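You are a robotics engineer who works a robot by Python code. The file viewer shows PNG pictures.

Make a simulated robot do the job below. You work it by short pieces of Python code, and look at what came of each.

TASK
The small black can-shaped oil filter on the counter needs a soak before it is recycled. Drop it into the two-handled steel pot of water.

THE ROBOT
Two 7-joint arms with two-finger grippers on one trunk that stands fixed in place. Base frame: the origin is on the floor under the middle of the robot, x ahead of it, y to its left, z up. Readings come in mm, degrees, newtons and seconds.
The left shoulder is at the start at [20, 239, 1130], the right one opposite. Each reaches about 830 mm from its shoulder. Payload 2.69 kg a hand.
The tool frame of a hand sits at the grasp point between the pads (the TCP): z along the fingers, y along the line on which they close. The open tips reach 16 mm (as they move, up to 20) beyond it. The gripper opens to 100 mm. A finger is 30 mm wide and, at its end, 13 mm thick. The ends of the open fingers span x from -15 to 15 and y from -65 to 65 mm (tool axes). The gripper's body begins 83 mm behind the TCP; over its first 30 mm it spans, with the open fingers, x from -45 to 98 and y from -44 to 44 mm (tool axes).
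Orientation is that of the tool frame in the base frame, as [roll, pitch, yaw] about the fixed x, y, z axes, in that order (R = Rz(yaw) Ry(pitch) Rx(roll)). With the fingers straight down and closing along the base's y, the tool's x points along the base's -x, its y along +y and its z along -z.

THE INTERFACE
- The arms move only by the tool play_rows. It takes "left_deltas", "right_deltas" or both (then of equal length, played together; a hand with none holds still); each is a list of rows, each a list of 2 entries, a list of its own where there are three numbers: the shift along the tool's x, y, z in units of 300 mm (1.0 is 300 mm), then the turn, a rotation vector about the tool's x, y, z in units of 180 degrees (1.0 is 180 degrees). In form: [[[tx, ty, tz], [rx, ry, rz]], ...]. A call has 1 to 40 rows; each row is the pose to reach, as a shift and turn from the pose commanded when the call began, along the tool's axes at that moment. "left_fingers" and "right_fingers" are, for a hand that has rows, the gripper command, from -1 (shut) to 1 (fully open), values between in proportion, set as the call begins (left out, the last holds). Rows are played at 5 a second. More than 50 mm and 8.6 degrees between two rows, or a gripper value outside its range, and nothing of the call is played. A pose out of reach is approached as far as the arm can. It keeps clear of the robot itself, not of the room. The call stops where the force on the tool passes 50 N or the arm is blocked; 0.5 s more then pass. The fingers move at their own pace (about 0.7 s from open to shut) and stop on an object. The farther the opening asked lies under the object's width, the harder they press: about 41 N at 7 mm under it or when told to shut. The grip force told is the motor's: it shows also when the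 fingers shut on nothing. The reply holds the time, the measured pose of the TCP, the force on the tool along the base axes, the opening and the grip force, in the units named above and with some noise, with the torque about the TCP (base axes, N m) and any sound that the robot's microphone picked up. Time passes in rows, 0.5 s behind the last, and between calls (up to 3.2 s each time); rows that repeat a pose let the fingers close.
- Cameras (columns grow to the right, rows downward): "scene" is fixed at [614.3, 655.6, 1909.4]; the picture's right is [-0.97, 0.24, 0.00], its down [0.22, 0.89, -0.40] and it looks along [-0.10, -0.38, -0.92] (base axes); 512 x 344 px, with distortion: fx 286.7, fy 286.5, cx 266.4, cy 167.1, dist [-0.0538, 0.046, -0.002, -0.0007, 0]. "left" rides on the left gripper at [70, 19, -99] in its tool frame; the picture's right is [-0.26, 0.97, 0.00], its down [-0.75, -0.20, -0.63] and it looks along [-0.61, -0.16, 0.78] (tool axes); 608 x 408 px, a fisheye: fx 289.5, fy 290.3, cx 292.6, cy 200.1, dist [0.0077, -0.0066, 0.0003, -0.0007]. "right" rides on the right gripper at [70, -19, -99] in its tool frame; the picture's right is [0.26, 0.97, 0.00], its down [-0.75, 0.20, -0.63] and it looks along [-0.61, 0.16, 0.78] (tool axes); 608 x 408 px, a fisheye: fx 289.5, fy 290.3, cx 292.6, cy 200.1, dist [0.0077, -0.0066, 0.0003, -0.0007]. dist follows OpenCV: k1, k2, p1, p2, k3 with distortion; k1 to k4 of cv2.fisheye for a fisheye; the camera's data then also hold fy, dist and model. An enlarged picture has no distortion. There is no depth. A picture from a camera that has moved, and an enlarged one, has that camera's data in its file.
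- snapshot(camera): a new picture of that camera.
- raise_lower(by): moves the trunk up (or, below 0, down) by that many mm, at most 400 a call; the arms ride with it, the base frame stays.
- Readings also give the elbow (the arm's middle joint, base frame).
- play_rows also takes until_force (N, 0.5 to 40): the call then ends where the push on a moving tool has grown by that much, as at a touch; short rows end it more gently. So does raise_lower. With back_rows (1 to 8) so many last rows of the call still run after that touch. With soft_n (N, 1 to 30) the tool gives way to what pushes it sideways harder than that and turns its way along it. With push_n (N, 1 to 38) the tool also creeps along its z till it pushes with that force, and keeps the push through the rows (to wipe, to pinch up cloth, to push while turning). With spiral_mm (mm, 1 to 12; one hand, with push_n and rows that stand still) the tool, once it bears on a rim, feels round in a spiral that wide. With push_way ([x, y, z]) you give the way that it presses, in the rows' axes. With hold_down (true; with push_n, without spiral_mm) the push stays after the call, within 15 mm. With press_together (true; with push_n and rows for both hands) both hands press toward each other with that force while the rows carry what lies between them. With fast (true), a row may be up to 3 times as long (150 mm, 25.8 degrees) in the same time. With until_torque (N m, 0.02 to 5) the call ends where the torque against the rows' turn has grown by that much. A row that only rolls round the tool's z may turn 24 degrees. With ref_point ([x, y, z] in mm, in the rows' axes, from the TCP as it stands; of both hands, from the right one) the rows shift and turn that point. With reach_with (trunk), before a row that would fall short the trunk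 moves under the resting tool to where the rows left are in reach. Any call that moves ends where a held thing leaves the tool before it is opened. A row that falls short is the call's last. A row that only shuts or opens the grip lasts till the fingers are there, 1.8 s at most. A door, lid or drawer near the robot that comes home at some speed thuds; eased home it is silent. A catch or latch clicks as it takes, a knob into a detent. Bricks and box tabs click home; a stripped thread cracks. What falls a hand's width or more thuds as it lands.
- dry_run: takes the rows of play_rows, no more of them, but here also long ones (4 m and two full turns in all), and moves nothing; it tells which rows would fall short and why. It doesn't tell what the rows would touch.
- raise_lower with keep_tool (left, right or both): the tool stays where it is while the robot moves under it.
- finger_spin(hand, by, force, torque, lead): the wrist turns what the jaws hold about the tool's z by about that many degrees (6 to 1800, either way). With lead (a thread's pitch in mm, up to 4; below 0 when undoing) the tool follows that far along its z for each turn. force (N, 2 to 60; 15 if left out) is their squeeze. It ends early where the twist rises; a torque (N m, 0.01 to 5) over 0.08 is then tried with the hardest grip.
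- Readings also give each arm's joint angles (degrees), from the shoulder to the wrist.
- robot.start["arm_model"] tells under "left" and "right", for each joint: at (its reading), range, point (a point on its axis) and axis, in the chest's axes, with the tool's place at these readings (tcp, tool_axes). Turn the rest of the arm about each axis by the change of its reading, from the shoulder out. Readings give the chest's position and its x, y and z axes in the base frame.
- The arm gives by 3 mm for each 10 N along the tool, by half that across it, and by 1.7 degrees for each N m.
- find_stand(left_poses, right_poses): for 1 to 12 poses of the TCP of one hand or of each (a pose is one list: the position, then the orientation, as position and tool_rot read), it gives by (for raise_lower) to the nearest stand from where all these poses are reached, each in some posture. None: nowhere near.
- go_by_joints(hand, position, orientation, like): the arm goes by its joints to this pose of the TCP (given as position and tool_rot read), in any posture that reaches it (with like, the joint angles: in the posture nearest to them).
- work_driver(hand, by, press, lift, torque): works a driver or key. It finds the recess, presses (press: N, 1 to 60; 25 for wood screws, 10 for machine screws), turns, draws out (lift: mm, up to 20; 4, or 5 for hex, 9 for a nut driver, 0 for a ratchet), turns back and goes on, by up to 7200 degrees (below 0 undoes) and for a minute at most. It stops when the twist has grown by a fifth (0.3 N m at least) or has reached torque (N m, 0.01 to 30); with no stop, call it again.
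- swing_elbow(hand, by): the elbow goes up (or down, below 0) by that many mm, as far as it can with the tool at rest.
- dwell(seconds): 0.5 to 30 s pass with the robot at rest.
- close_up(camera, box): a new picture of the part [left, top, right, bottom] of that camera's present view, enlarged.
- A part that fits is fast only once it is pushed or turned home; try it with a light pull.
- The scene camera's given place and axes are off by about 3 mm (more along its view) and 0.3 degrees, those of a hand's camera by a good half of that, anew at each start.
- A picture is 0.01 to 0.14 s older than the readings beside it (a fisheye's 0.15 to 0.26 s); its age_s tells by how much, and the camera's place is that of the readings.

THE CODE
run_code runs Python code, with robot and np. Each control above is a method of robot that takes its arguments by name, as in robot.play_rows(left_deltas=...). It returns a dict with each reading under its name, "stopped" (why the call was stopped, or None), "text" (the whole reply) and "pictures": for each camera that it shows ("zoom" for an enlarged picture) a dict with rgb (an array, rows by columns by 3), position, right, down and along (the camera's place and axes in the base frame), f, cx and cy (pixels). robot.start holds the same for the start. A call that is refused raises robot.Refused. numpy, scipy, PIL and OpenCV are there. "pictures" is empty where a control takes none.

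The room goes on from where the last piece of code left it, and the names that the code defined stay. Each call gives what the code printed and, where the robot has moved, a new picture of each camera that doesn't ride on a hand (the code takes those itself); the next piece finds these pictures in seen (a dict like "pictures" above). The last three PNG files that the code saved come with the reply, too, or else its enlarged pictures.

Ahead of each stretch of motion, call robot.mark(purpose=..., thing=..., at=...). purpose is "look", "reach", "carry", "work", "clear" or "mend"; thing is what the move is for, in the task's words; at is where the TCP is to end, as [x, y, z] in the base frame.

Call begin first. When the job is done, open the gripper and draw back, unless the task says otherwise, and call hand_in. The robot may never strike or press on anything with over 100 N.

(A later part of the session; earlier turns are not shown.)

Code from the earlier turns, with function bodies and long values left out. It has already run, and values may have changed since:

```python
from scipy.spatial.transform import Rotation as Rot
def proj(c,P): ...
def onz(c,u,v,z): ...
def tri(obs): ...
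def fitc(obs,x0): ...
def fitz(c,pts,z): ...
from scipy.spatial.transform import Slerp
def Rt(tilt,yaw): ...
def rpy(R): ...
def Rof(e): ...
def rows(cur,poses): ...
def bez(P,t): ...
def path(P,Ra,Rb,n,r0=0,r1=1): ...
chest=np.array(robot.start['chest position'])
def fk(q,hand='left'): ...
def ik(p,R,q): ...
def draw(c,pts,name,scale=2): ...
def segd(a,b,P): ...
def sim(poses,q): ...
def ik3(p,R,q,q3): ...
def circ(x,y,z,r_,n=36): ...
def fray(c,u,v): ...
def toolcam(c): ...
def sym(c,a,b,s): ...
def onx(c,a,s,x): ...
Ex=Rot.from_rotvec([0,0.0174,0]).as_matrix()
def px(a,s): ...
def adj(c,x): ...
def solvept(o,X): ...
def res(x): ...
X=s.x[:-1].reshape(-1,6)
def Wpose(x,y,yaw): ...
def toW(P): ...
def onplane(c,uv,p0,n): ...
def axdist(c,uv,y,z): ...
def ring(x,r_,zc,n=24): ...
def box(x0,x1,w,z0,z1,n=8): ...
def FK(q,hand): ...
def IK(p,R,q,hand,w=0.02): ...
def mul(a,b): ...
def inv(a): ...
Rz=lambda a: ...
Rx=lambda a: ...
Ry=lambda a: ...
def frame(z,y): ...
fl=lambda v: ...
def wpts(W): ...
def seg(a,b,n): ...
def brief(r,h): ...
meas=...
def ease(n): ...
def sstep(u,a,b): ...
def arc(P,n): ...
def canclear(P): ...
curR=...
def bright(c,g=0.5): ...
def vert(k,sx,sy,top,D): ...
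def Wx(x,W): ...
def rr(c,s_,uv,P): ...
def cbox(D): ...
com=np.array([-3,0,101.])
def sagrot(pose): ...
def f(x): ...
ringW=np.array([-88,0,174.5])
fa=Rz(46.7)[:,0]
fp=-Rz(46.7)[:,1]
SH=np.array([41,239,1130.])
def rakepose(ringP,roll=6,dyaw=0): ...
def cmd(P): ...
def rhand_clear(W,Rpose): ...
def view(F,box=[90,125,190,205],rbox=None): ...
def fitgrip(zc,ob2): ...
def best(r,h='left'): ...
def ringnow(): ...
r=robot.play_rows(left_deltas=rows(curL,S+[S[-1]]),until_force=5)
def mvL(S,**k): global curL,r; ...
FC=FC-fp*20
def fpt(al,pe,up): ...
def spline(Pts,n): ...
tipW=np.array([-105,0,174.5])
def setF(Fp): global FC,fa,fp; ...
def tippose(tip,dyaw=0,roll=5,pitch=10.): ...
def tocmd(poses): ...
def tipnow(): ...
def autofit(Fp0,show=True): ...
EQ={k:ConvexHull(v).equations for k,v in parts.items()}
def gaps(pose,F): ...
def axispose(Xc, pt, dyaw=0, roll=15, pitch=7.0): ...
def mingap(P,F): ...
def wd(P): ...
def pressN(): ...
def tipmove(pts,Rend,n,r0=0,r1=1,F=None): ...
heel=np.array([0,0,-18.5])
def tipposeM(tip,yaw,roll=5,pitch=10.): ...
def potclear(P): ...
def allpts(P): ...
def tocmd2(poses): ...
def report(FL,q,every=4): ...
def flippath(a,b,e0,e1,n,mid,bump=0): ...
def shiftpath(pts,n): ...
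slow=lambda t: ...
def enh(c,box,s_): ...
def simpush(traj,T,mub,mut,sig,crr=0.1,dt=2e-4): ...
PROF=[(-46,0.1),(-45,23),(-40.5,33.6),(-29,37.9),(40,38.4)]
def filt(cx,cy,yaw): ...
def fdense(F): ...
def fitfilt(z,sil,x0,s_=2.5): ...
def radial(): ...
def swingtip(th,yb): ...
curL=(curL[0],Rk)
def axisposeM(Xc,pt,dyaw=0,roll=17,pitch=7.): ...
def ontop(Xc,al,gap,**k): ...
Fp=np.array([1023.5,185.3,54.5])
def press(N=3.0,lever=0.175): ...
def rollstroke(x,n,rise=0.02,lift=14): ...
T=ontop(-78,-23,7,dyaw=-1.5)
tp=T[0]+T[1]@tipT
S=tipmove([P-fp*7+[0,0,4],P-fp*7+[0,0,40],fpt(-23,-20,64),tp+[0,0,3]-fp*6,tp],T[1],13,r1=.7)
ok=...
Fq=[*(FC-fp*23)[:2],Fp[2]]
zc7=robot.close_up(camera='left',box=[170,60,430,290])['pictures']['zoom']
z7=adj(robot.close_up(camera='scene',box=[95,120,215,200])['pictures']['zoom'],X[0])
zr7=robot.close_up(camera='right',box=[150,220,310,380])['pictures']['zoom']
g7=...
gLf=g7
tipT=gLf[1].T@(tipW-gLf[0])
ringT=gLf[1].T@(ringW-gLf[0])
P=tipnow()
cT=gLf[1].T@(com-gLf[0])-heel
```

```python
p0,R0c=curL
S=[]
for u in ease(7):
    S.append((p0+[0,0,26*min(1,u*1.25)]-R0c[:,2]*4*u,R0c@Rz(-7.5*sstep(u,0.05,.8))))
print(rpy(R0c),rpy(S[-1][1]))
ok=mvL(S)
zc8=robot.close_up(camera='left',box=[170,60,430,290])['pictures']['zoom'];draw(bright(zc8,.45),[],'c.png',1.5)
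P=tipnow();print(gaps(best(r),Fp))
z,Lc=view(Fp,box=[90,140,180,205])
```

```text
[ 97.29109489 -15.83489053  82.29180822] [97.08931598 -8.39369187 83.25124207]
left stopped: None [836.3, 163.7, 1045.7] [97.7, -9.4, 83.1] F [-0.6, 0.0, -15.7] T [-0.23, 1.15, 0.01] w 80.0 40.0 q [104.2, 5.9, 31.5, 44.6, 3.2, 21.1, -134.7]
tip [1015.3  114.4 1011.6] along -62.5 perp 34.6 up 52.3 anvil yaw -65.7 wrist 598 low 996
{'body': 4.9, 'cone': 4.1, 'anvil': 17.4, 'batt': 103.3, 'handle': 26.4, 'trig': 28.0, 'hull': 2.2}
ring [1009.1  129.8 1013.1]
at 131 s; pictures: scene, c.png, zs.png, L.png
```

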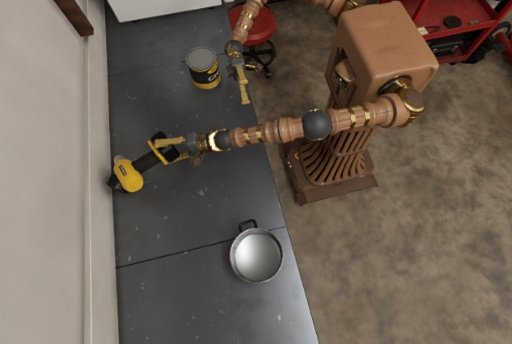

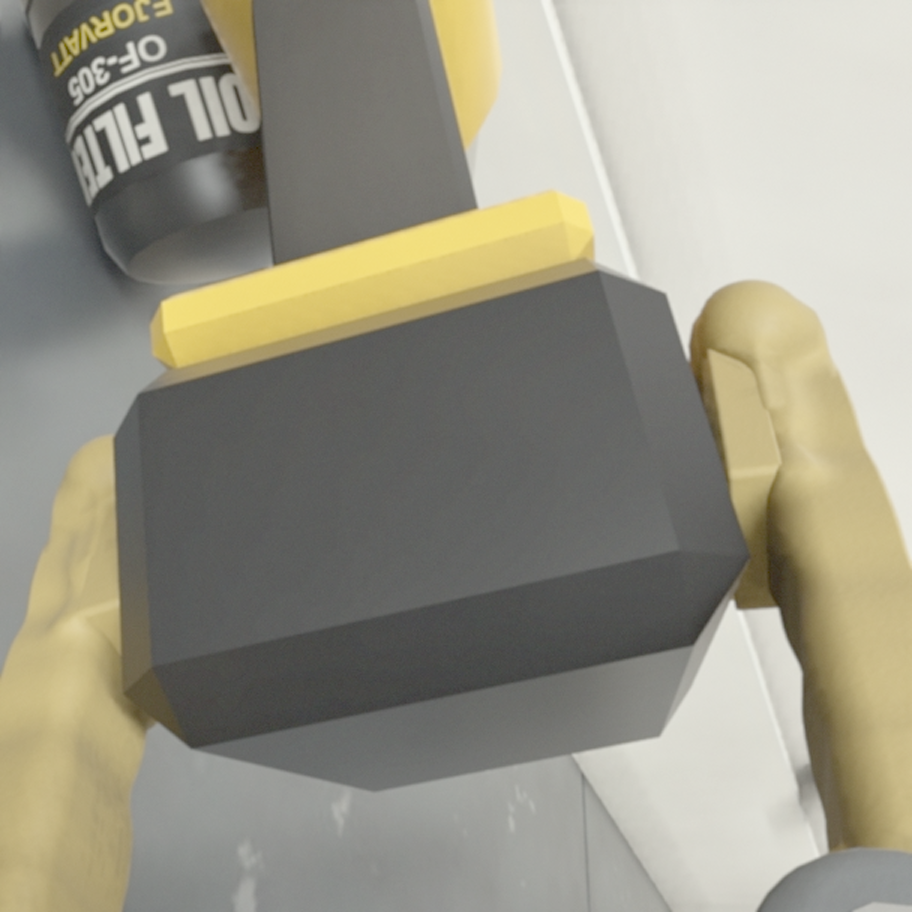

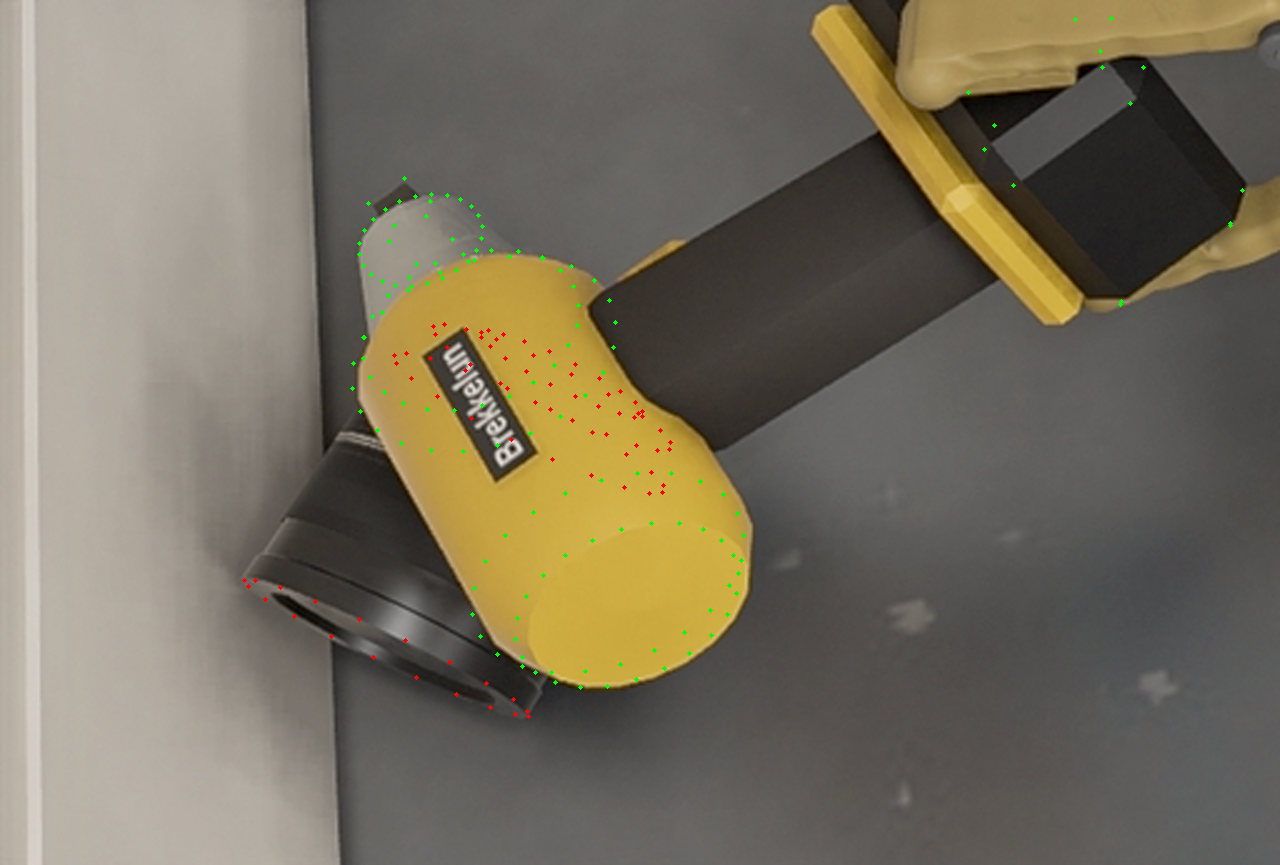

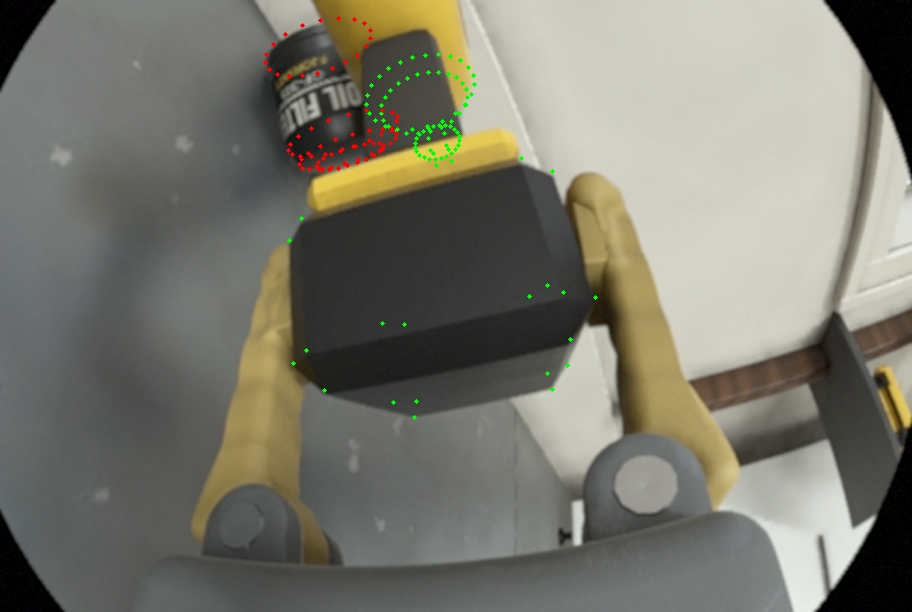

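```python
import inspect
from PIL import Image
s=robot.snapshot(camera='scene')['pictures']['scene']
Image.fromarray(s['rgb']).resize((1280,860),Image.LANCZOS).save('s.png')
l=robot.snapshot(camera='left')['pictures']['left']
Image.fromarray(l['rgb']).resize((1216,816),Image.LANCZOS).save('l.png')
```

```text
at 131 s; pictures: s.png, l.png
```

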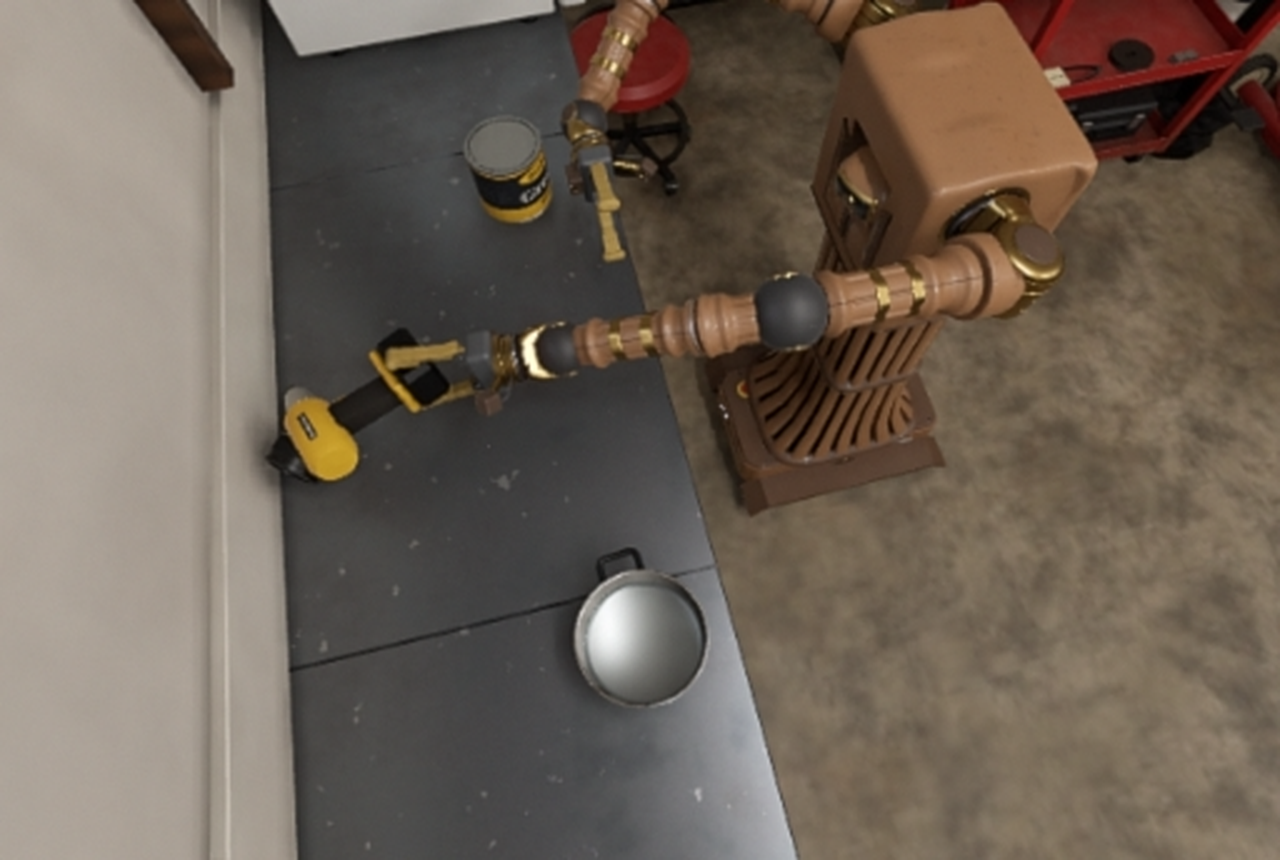

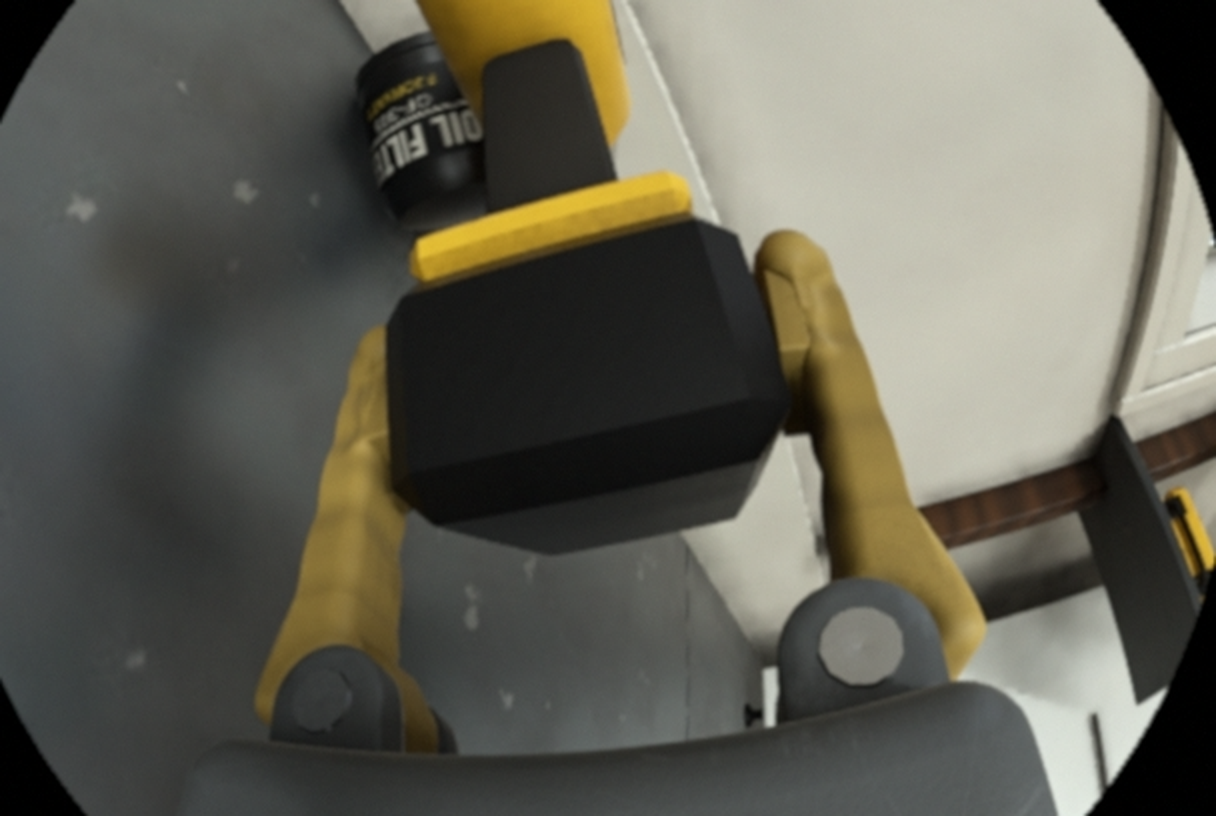

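```python
print(robot.start['text'][:3000]);print('-----');print(r['text'])
print([k for k in r.keys()])
z,Lc=view(Fp)
tipnow();radial();print(gaps(best(r),Fp));print(gLf)
print(PROF)
```

```text
time: 0.0
left_position: [313.7, 347.8, 1260.4]
left_tool_rot: [-179.9, -0.7, -179.9]
left_contact_force: [-0.6, 0.2, 0.0]
left_torque: [0.06, -0.01, 0.01]
left_gripper_width: 99.7
left_finger_force: 0.1
left_joint angles: [171.9, -22.2, -47.9, 98.6, 21.0, -92.4, -47.4]
left_elbow: [82.6, 136.9, 1432.3]
right_position: [360.6, 54.8, 1319.4]
right_tool_rot: [-179.9, 0.0, 179.9]
right_contact_force: [-0.4, 0.2, 0.7]
right_torque: [-0.02, 0.0, 0.01]
right_gripper_width: 100.2
right_finger_force: 0.0
right_joint angles: [144.6, -6.5, 84.0, 49.4, 140.6, 114.0, -115.7]
right_elbow: [205.5, -173.2, 1386.3]
trunk travel left (down, up): [-357.0, 333.0]
chest position: [19.9, 0.1, 1129.3]
chest axes: [[0.9999, -0.0004, -0.0172], [0.0004, 1.0, 0.0], [0.0172, 0.0, 0.9999]]
-----
time: 130.9
left_position: [836.3, 163.7, 1045.7]
left_tool_rot: [97.7, -9.4, 83.1]
left_contact_force: [-0.6, 0.0, -15.7]
left_torque: [-0.23, 1.15, 0.01]
left_gripper_width: 80.0
left_finger_force: 40.0
left_joint angles: [104.2, 5.9, 31.5, 44.6, 3.2, 21.1, -134.7]
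left_elbow: [337.9, 256.1, 1183.0]
right_position: [528.7, -1.9, 1065.3]
right_tool_rot: [90.1, -0.2, 179.3]
right_contact_force: [0.3, 0.7, 0.4]
right_torque: [0.03, -0.01, 0.01]
right_gripper_width: 99.5
right_finger_force: 0.0
right_joint angles: [109.1, 30.0, 49.9, 86.9, 46.7, -50.0, -38.4]
right_elbow: [302.3, -378.1, 1206.8]
left joints allow a turn about the tool's z of: [120.0, -360.0]
trunk travel left (down, up): [-354.0, 336.0]
chest position: [21.4, 0.2, 1127.2]
chest axes: [[0.9998, 0.0, -0.0195], [0.0, 1.0, -0.0003], [0.0195, 0.0003, 0.9998]]
['stopped', 'text', 'time', 'left_position', 'left_tool_rot', 'left_contact_force', 'left_torque', 'left_gripper_width', 'left_finger_force', 'left_joint angles', 'left_elbow', 'right_position', 'right_tool_rot', 'right_contact_force', 'right_torque', 'right_gripper_width', 'right_finger_force', 'right_joint angles', 'right_elbow', "left joints allow a turn about the tool's z of", 'trunk travel left (down, up)', 'chest position', 'chest axes', 'pictures']
ring [1009.1  129.8 1013.1]
tip [1015.3  114.4 1011.6] along -62.5 perp 34.6 up 52.3 anvil yaw -65.7 wrist 598 low 996
radial 998.7 bearing -3.1 rel 57.6
{'body': 4.9, 'cone': 4.1, 'anvil': 17.4, 'batt': 103.3, 'handle': 26.4, 'trig': 28.0, 'hull': 2.2}
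(array([18.60940668, -0.08980325, 30.57669001]), array([[ 8.59235417e-01,  1.90717072e-02, -5.10194982e-01],
       [-3.92536778e-04,  1.00004762e+00,  3.56599078e-02],
       [ 5.11323711e-01, -2.98345713e-02,  8.59399712e-01]]))
[(-46, 0.1), (-45, 23), (-40.5, 33.6), (-29, 37.9), (40, 38.4)]
at 131 s; pictures: zs.png, L.png
```

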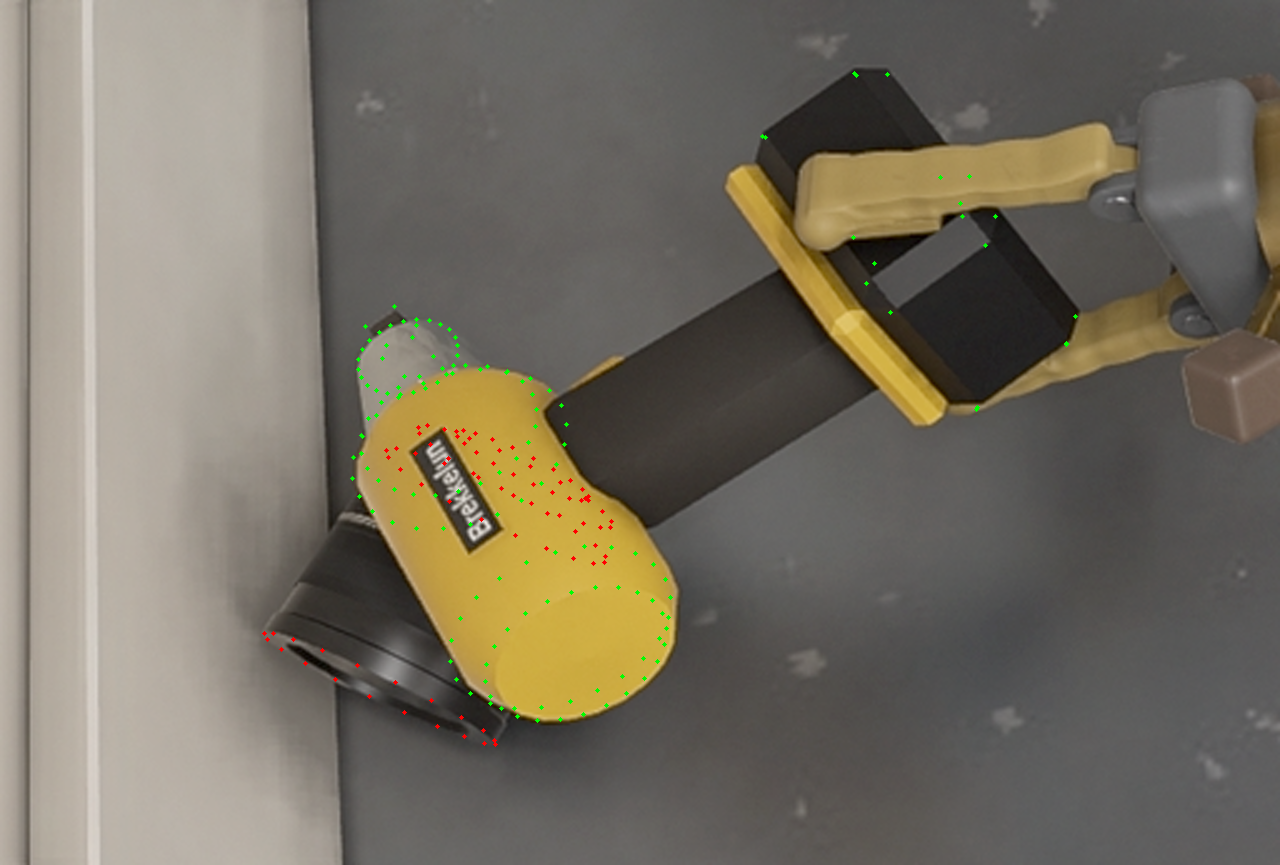

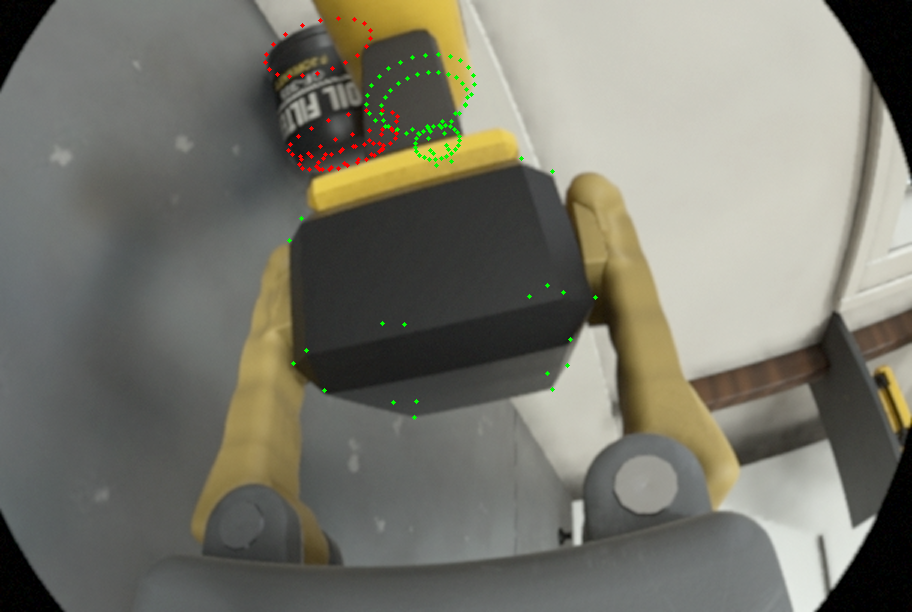

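```python
U,_,Vt=np.linalg.svd(gLf[1]);gLf=(gLf[0],U@Vt)
print(tipT,gLf[1].T@(np.array([-105,0,174.5])-gLf[0]),com,heel,cT)
def contact(P,F=None):
    F=Fp if F is None else F
    W=mul(P,inv(gLf));D=fdense(F);Q=(D-W[0])@W[1];bst=(1e9,)
    for k,E in EQ.items():
        if k=='hull':continue
        d=(Q@E[:,:3].T+E[:,3]).max(1);i=d.argmin()
        if d[i]<bst[0]:bst=(d[i],k,i)
    v=D[bst[2]]-np.array([F[0],F[1],959.3]);a_=Rz(F[2])[:,0];p_=-Rz(F[2])[:,1]
    return round(bst[0],1),bst[1],'Xc %.0f al %.0f pe %.0f'%(Q[bst[2]][0],v@a_,v@p_)
def tors(P):
    W=mul(P,inv(gLf));h=P[0]+P[1]@heel;return round(np.cross((W[0]+W[1]@com-h)/1000,[0,0,-15.6])@P[1][:,1],2)
for dz in (0,-60,-100):
  for pitch,roll in ((10,11),(7,11),(4,11)):
    out=[]
    for Xc in (-78,-70,-62,-55):
        bb=None
        for dy in (2,4,6,8,10,12,14):
            T=axisposeM(Xc,fpt(-20,0,56),dyaw=dy,roll=roll,pitch=pitch);ax=-mul(T,inv(gLf))[1][:,0]
            al=-27+(-88-Xc)*(ax@fa)
            T=ontop(Xc,al,-3,dyaw=dy,roll=roll,pitch=pitch)
            w=np.linalg.norm(T[0]-205*T[1][:,2]-SH-[0,0,dz])
            if bb is None or w<bb[0]:bb=(round(w,1),dy,round(al),round(np.degrees(np.arcsin(-ax[2]))),tors(T))
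        out.append((Xc,)+bb)
    print(dz,pitch,out)
```

```text
[-32.61821437  -6.56152514 186.75575247] [-32.71718505  -6.57219465 186.76082219] [ -3.   0. 101.] [  0.    0.  -18.5] [17.44150541 -2.42337002 90.04998552]
0 10 [(-78, np.float64(605.3), 2, -23, 16, np.float64(-0.31)), (-70, np.float64(611.6), 2, -19, 16, np.float64(-0.31)), (-62, np.float64(617.9), 2, -15, 16, np.float64(-0.31)), (-55, np.float64(623.5), 2, -12, 16, np.float64(-0.31))]
0 7 [(-78, np.float64(603.5), 2, -23, 14, np.float64(-0.3)), (-70, np.float64(609.8), 2, -19, 14, np.float64(-0.3)), (-62, np.float64(616.2), 2, -16, 14, np.float64(-0.3)), (-55, np.float64(621.8), 2, -13, 14, np.float64(-0.3))]
0 4 [(-78, np.float64(603.4), 2, -23, 13, np.float64(-0.29)), (-70, np.float64(609.7), 2, -19, 13, np.float64(-0.29)), (-62, np.float64(616.0), 2, -16, 13, np.float64(-0.29)), (-55, np.float64(621.5), 2, -13, 13, np.float64(-0.29))]
-60 10 [(-78, np.float64(603.8), 2, -23, 16, np.float64(-0.31)), (-70, np.float64(610.0), 2, -19, 16, np.float64(-0.31)), (-62, np.float64(616.4), 2, -15, 16, np.float64(-0.31)), (-55, np.float64(622.1), 2, -12, 16, np.float64(-0.31))]
-60 7 [(-78, np.float64(600.1), 2, -23, 14, np.float64(-0.3)), (-70, np.float64(606.4), 2, -19, 14, np.float64(-0.3)), (-62, np.float64(612.8), 2, -16, 14, np.float64(-0.3)), (-55, np.float64(618.5), 2, -13, 14, np.float64(-0.3))]
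-60 4 [(-78, np.float64(598.0), 2, -23, 13, np.float64(-0.29)), (-70, np.float64(604.4), 2, -19, 13, np.float64(-0.29)), (-62, np.float64(610.8), 2, -16, 13, np.float64(-0.29)), (-55, np.float64(616.5), 2, -13, 13, np.float64(-0.29))]
-100 10 [(-78, np.float64(606.0), 2, -23, 16, np.float64(-0.31)), (-70, np.float64(612.3), 2, -19, 16, np.float64(-0.31)), (-62, np.float64(618.7), 2, -15, 16, np.float64(-0.31)), (-55, np.float64(624.3), 2, -12, 16, np.float64(-0.31))]
-100 7 [(-78, np.float64(601.1), 2, -23, 14, np.float64(-0.3)), (-70, np.float64(607.4), 2, -19, 14, np.float64(-0.3)), (-62, np.float64(613.8), 2, -16, 14, np.float64(-0.3)), (-55, np.float64(619.6), 2, -13, 14, np.float64(-0.3))]
-100 4 [(-78, np.float64(597.7), 2, -23, 13, np.float64(-0.29)), (-70, np.float64(604.1), 2, -19, 13, np.float64(-0.29)), (-62, np.float64(610.6), 2, -16, 13, np.float64(-0.29)), (-55, np.float64(616.3), 2, -13, 13, np.float64(-0.29))]
at 131 s; pictures: none, as the robot has not moved
```

```python
print('now tors',tors(best(r)),contact(best(r)))
SH0=SH.copy();print(SH0)
for dy in (0,2,4):
  for Xc,al in ((-74,-21),(-70,-19)):
    T=ontop(Xc,al,-3,dyaw=dy,roll=7,pitch=4.5);ax=-mul(T,inv(gLf))[1][:,0]
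    print(dy,Xc,round(np.linalg.norm(T[0]-205*T[1][:,2]-SH-[0,0,-60]),1),contact((T[0]+[0,0,3],T[1])),tors(T),round(np.degrees(np.arcsin(-ax[2]))),round(np.degrees(np.arctan2(ax[1],ax[0]))),gaps(T,Fp))
T0=ontop(-72,-20,7,dyaw=2,roll=7,pitch=4.5)
def Fs(s): return np.array([Fp[0]-fp[0]*s,Fp[1]-fp[1]*s,Fp[2]])
for s_ in (0,5,10,15,20,25,30):
    print(s_,contact((T0[0]-fp*2*s_-[0,0,7],T0[1]),Fs(s_)))
a=best(r);b=(T0[0]+[0,0,60],T0[1])
sl=Slerp([0,1],Rot.from_matrix([a[1],b[1]]))
P0=a[0]+a[1]@tipT;P1=b[0]+b[1]@tipT
S=[]
for u,p in zip(ease(9),spline([P0,P0+[-3,1,18],P1],9)):
    R=sl(sstep(u,.1,1)).as_matrix();S.append((p-R@tipT,R))
print([(mingap(s_,Fp),wd(s_)) for s_ in S])
Sc=tocmd(S)
SR=seg(curR,(curR[0]+[0,0,60],curR[1]),9)
print(robot.dry_run(left_deltas=rows(curL,Sc),right_deltas=rows(curR,SR))['text'])
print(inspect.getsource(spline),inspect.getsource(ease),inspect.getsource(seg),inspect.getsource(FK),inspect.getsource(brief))
```

```text
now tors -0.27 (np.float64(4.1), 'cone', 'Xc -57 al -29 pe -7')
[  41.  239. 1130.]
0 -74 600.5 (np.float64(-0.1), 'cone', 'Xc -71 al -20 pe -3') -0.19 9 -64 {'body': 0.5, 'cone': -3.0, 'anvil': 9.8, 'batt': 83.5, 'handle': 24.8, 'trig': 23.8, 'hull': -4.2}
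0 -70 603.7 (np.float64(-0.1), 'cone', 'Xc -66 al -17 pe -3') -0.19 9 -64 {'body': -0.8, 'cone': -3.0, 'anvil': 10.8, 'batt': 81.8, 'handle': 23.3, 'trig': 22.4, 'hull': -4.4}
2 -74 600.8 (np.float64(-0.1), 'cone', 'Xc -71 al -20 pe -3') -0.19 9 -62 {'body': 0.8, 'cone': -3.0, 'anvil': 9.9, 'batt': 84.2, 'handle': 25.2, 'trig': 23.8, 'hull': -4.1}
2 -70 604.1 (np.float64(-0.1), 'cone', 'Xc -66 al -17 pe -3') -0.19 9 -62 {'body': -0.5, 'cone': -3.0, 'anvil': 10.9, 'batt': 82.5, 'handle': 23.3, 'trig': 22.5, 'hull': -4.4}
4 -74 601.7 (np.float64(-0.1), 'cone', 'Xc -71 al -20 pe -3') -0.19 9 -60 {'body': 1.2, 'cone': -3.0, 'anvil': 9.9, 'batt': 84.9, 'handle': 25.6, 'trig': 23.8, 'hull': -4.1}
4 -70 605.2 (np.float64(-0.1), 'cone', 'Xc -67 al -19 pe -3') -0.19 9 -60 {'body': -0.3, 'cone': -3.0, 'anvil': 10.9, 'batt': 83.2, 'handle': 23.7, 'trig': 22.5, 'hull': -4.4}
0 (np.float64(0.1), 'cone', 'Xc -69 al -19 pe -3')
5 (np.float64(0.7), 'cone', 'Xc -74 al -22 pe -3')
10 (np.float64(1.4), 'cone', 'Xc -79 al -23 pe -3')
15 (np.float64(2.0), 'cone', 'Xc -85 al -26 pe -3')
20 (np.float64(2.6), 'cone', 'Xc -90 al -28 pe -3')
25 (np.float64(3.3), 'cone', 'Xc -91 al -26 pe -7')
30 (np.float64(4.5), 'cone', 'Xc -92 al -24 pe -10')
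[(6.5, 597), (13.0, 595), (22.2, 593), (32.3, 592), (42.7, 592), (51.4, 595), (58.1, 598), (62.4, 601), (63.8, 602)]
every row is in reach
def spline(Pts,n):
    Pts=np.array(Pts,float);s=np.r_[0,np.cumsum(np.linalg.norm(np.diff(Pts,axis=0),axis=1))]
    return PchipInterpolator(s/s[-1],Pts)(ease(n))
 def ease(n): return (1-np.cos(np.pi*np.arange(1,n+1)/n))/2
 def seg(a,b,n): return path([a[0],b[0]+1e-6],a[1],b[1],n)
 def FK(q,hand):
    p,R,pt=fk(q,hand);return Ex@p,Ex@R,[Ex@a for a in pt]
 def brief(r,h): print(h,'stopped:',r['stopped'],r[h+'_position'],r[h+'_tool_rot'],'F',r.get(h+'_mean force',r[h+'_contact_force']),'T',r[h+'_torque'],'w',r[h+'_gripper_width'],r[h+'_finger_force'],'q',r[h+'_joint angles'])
at 131 s; pictures: scene
```

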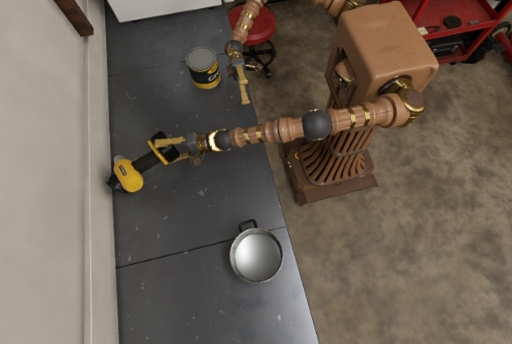

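```python
T0=ontop(-72,-20,8,dyaw=2,roll=9,pitch=5);print(tors(T0),gaps(T0,Fp))
a=best(r);b=(T0[0]+[0,0,60],T0[1])
sl=Slerp([0,1],Rot.from_matrix([a[1],b[1]]))
P0=a[0]+a[1]@tipT;P1=b[0]+b[1]@tipT
S=[]
for u,p in zip(ease(8),spline([P0,P0+[-3,1,18],P1],8)):
    R=sl(sstep(u,.1,1)).as_matrix();S.append((p-R@tipT,R))
Sc=tocmd(S);SR=seg(curR,(curR[0]+[0,0,60],curR[1]),8)
d=robot.dry_run(left_deltas=rows(curL,Sc),right_deltas=rows(curR,SR))['text'];assert d.startswith('every'),d
robot.mark(purpose='mend',thing='oil filter',at=[float(v) for v in np.round(T0[0])])
r=robot.play_rows(left_deltas=rows(curL,Sc),right_deltas=rows(curR,SR));brief(r,'left');assert r['stopped'] is None
curL=Sc[-1];curR=SR[-1]
b=best(r);print(contact((b[0]-[0,0,60],b[1])),r['chest position'],r['trunk travel left (down, up)'])
g=mingap((b[0]-[0,0,60],b[1]),Fp);dzT=-round(60+g-7)
r=robot.raise_lower(by=dzT);brief(r,'left');print(r['text'])
curL=(curL[0]+[0,0,dzT],curL[1]);curR=(curR[0]+[0,0,dzT],curR[1]);print(dzT)
print(meas(r,'left')[0],FK(np.array(r['left_joint angles']),'left')[0])
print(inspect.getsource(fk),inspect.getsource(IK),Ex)
```

```text
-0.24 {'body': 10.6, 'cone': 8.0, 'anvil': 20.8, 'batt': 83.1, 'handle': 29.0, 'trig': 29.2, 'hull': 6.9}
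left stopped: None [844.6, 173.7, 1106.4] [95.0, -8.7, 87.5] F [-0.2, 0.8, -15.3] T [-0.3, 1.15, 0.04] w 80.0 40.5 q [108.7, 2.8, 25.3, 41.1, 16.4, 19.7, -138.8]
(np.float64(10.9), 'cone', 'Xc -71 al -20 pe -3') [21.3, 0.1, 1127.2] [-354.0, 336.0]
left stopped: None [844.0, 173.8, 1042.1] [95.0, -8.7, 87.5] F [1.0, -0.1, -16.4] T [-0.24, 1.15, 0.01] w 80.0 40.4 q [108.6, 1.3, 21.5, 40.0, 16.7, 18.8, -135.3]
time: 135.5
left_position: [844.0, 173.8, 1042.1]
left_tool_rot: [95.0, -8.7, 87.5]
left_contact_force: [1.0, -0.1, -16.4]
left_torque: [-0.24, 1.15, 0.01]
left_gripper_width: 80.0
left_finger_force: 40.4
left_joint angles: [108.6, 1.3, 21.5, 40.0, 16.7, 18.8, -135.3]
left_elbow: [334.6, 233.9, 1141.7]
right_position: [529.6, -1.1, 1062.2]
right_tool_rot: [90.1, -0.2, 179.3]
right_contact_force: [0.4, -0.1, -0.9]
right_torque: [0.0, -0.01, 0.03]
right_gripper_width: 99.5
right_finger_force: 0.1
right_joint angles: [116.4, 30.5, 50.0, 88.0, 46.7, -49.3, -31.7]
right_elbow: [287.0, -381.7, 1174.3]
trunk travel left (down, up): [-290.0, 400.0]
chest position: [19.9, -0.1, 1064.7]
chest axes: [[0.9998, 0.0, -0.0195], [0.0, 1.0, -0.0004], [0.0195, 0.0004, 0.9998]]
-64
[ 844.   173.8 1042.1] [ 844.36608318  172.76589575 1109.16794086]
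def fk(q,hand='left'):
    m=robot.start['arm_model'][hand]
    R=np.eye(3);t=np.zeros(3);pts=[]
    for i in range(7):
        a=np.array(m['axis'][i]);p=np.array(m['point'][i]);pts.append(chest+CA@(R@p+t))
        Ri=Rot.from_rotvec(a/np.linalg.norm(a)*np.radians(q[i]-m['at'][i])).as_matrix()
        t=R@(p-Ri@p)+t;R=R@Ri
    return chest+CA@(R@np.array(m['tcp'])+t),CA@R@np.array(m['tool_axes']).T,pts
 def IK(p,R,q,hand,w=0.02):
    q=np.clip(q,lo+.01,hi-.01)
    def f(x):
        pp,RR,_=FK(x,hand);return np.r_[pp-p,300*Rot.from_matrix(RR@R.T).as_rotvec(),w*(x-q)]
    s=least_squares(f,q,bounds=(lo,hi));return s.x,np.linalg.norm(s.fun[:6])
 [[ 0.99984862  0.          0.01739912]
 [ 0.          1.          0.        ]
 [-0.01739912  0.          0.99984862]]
at 135 s; pictures: scene
```

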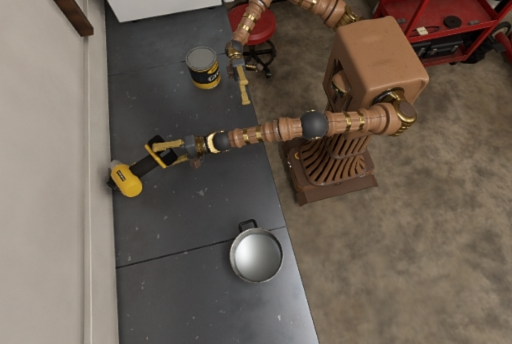

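```python
chest0=chest.copy();print(chest0)
def settrunk():
    global chest,SH
    dz=r['chest position'][2]-1127.2
    chest=chest0+[0,0,dz];SH=SH0+Ex@[0,0,dz]
settrunk()
print(meas(r,'left')[0],FK(np.array(r['left_joint angles']),'left')[0],curL[0],contact(best(r)));tipnow()
z,Lc=view(Fp)
zr=robot.snapshot(camera='right')['pictures']['right'];print(proj(zr,[FC]))
```

```text
[1.9900e+01 1.0000e-01 1.1293e+03]
[ 844.   173.8 1042.1] [ 843.27863805  172.76589575 1046.67740187] [ 844.04307631  177.0683238  1029.76666944] (np.float64(6.4), 'cone', 'Xc -70 al -20 pe -3')
tip [1028.3  136.5 1016.6] along -36.9 perp 32.3 up 57.3 anvil yaw -61.4 wrist 603 low 998
ring [1020.1  151.5 1017.9]
[[176.34033378 315.48847765]]
at 135 s; pictures: zs.png, L.png
```

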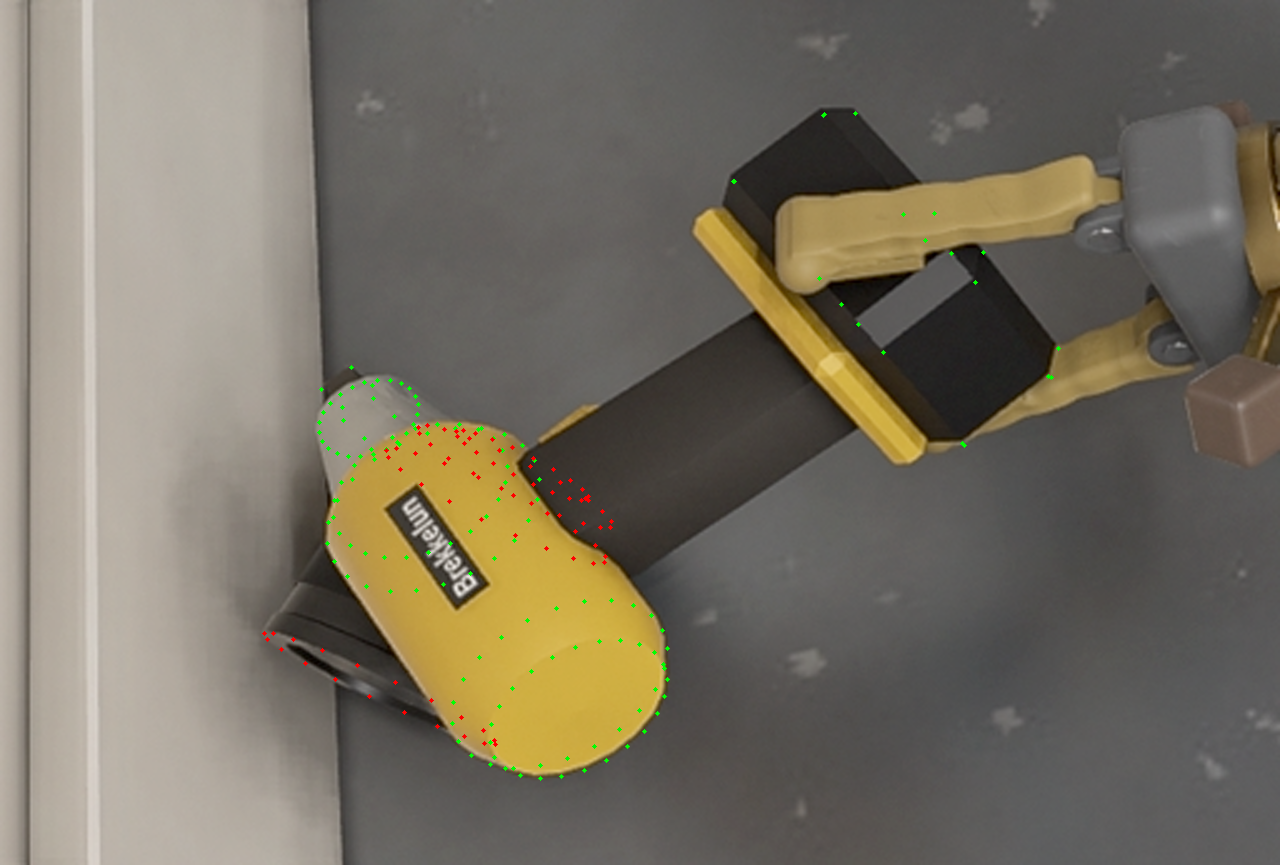

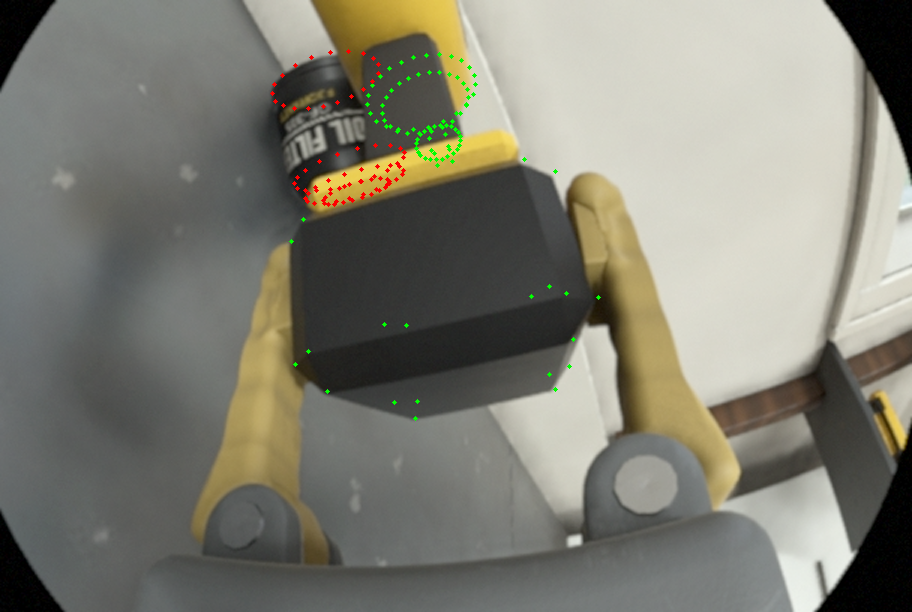

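```python
print(rpy(curL[1]),rpy(cmd(best(r))[1]),rpy(best(r)[1]))
r['left_torque']=[-0.27,1.15,0.02]
ok=press(3.0,0.165);print(ok);tipnow();print(contact(best(r)))
```

```text
[94.55817419 -7.86210369 87.16327311] [92.99011627 -9.276476   87.82403591] [94.89976412 -8.7905293  87.52416856]
left stopped: None [844.6, 171.3, 1034.3] [94.5, -9.0, 87.5] F [0.8, -0.2, -12.9] T [-0.24, 0.76, -0.01] w 80.0 40.1 q [107.4, 1.4, 22.3, 39.7, 14.1, 20.0, -133.8]
N 2.4 gap -0.0
True
tip [1029.   134.3 1010.4] along -38.3 perp 34.1 up 51.1 anvil yaw -61.3 wrist 604 low 990
(np.float64(-0.0), 'cone', 'Xc -67 al -20 pe -3')
at 137 s; pictures: scene
```

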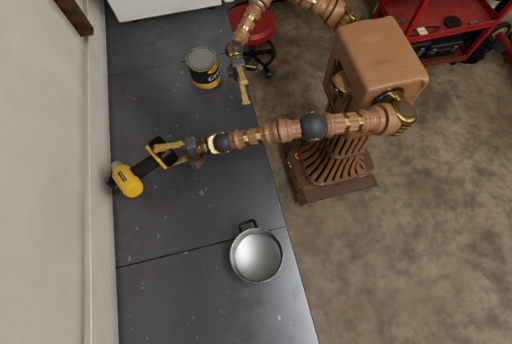

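```python
p0=curL[0];d=-fp
S=[(p0+d*x+[0,0,h],curL[1]) for x,h in ((6,-.4),(23,-1.0),(51,-1.6),(84,13),(102,26),(107,30))]
t=robot.dry_run(left_deltas=rows(curL,S))['text'];print(t);assert t.startswith('every')
robot.mark(purpose='mend',thing='oil filter',at=[float(v) for v in np.round(best(r)[0]+S[-1][0]-p0)])
mvL(S);tipnow()
z,Lc=view(Fp,box=[90,130,230,240])
```

```text
every row is in reach
left stopped: None [759.4, 237.4, 1063.1] [94.6, -8.7, 86.8] F [-0.5, 0.2, -15.3] T [-0.25, 1.12, 0.0] w 80.0 40.5 q [127.2, 18.3, 23.6, 79.6, 0.2, 34.4, -128.7]
tip [ 942.7  196.9 1038.5] along -37.5 perp -72.5 up 79.2 anvil yaw -62.2 wrist 515 low 1019
ring [ 935.3  212.7 1040.1]
at 139 s; pictures: scene, zs.png, L.png
```

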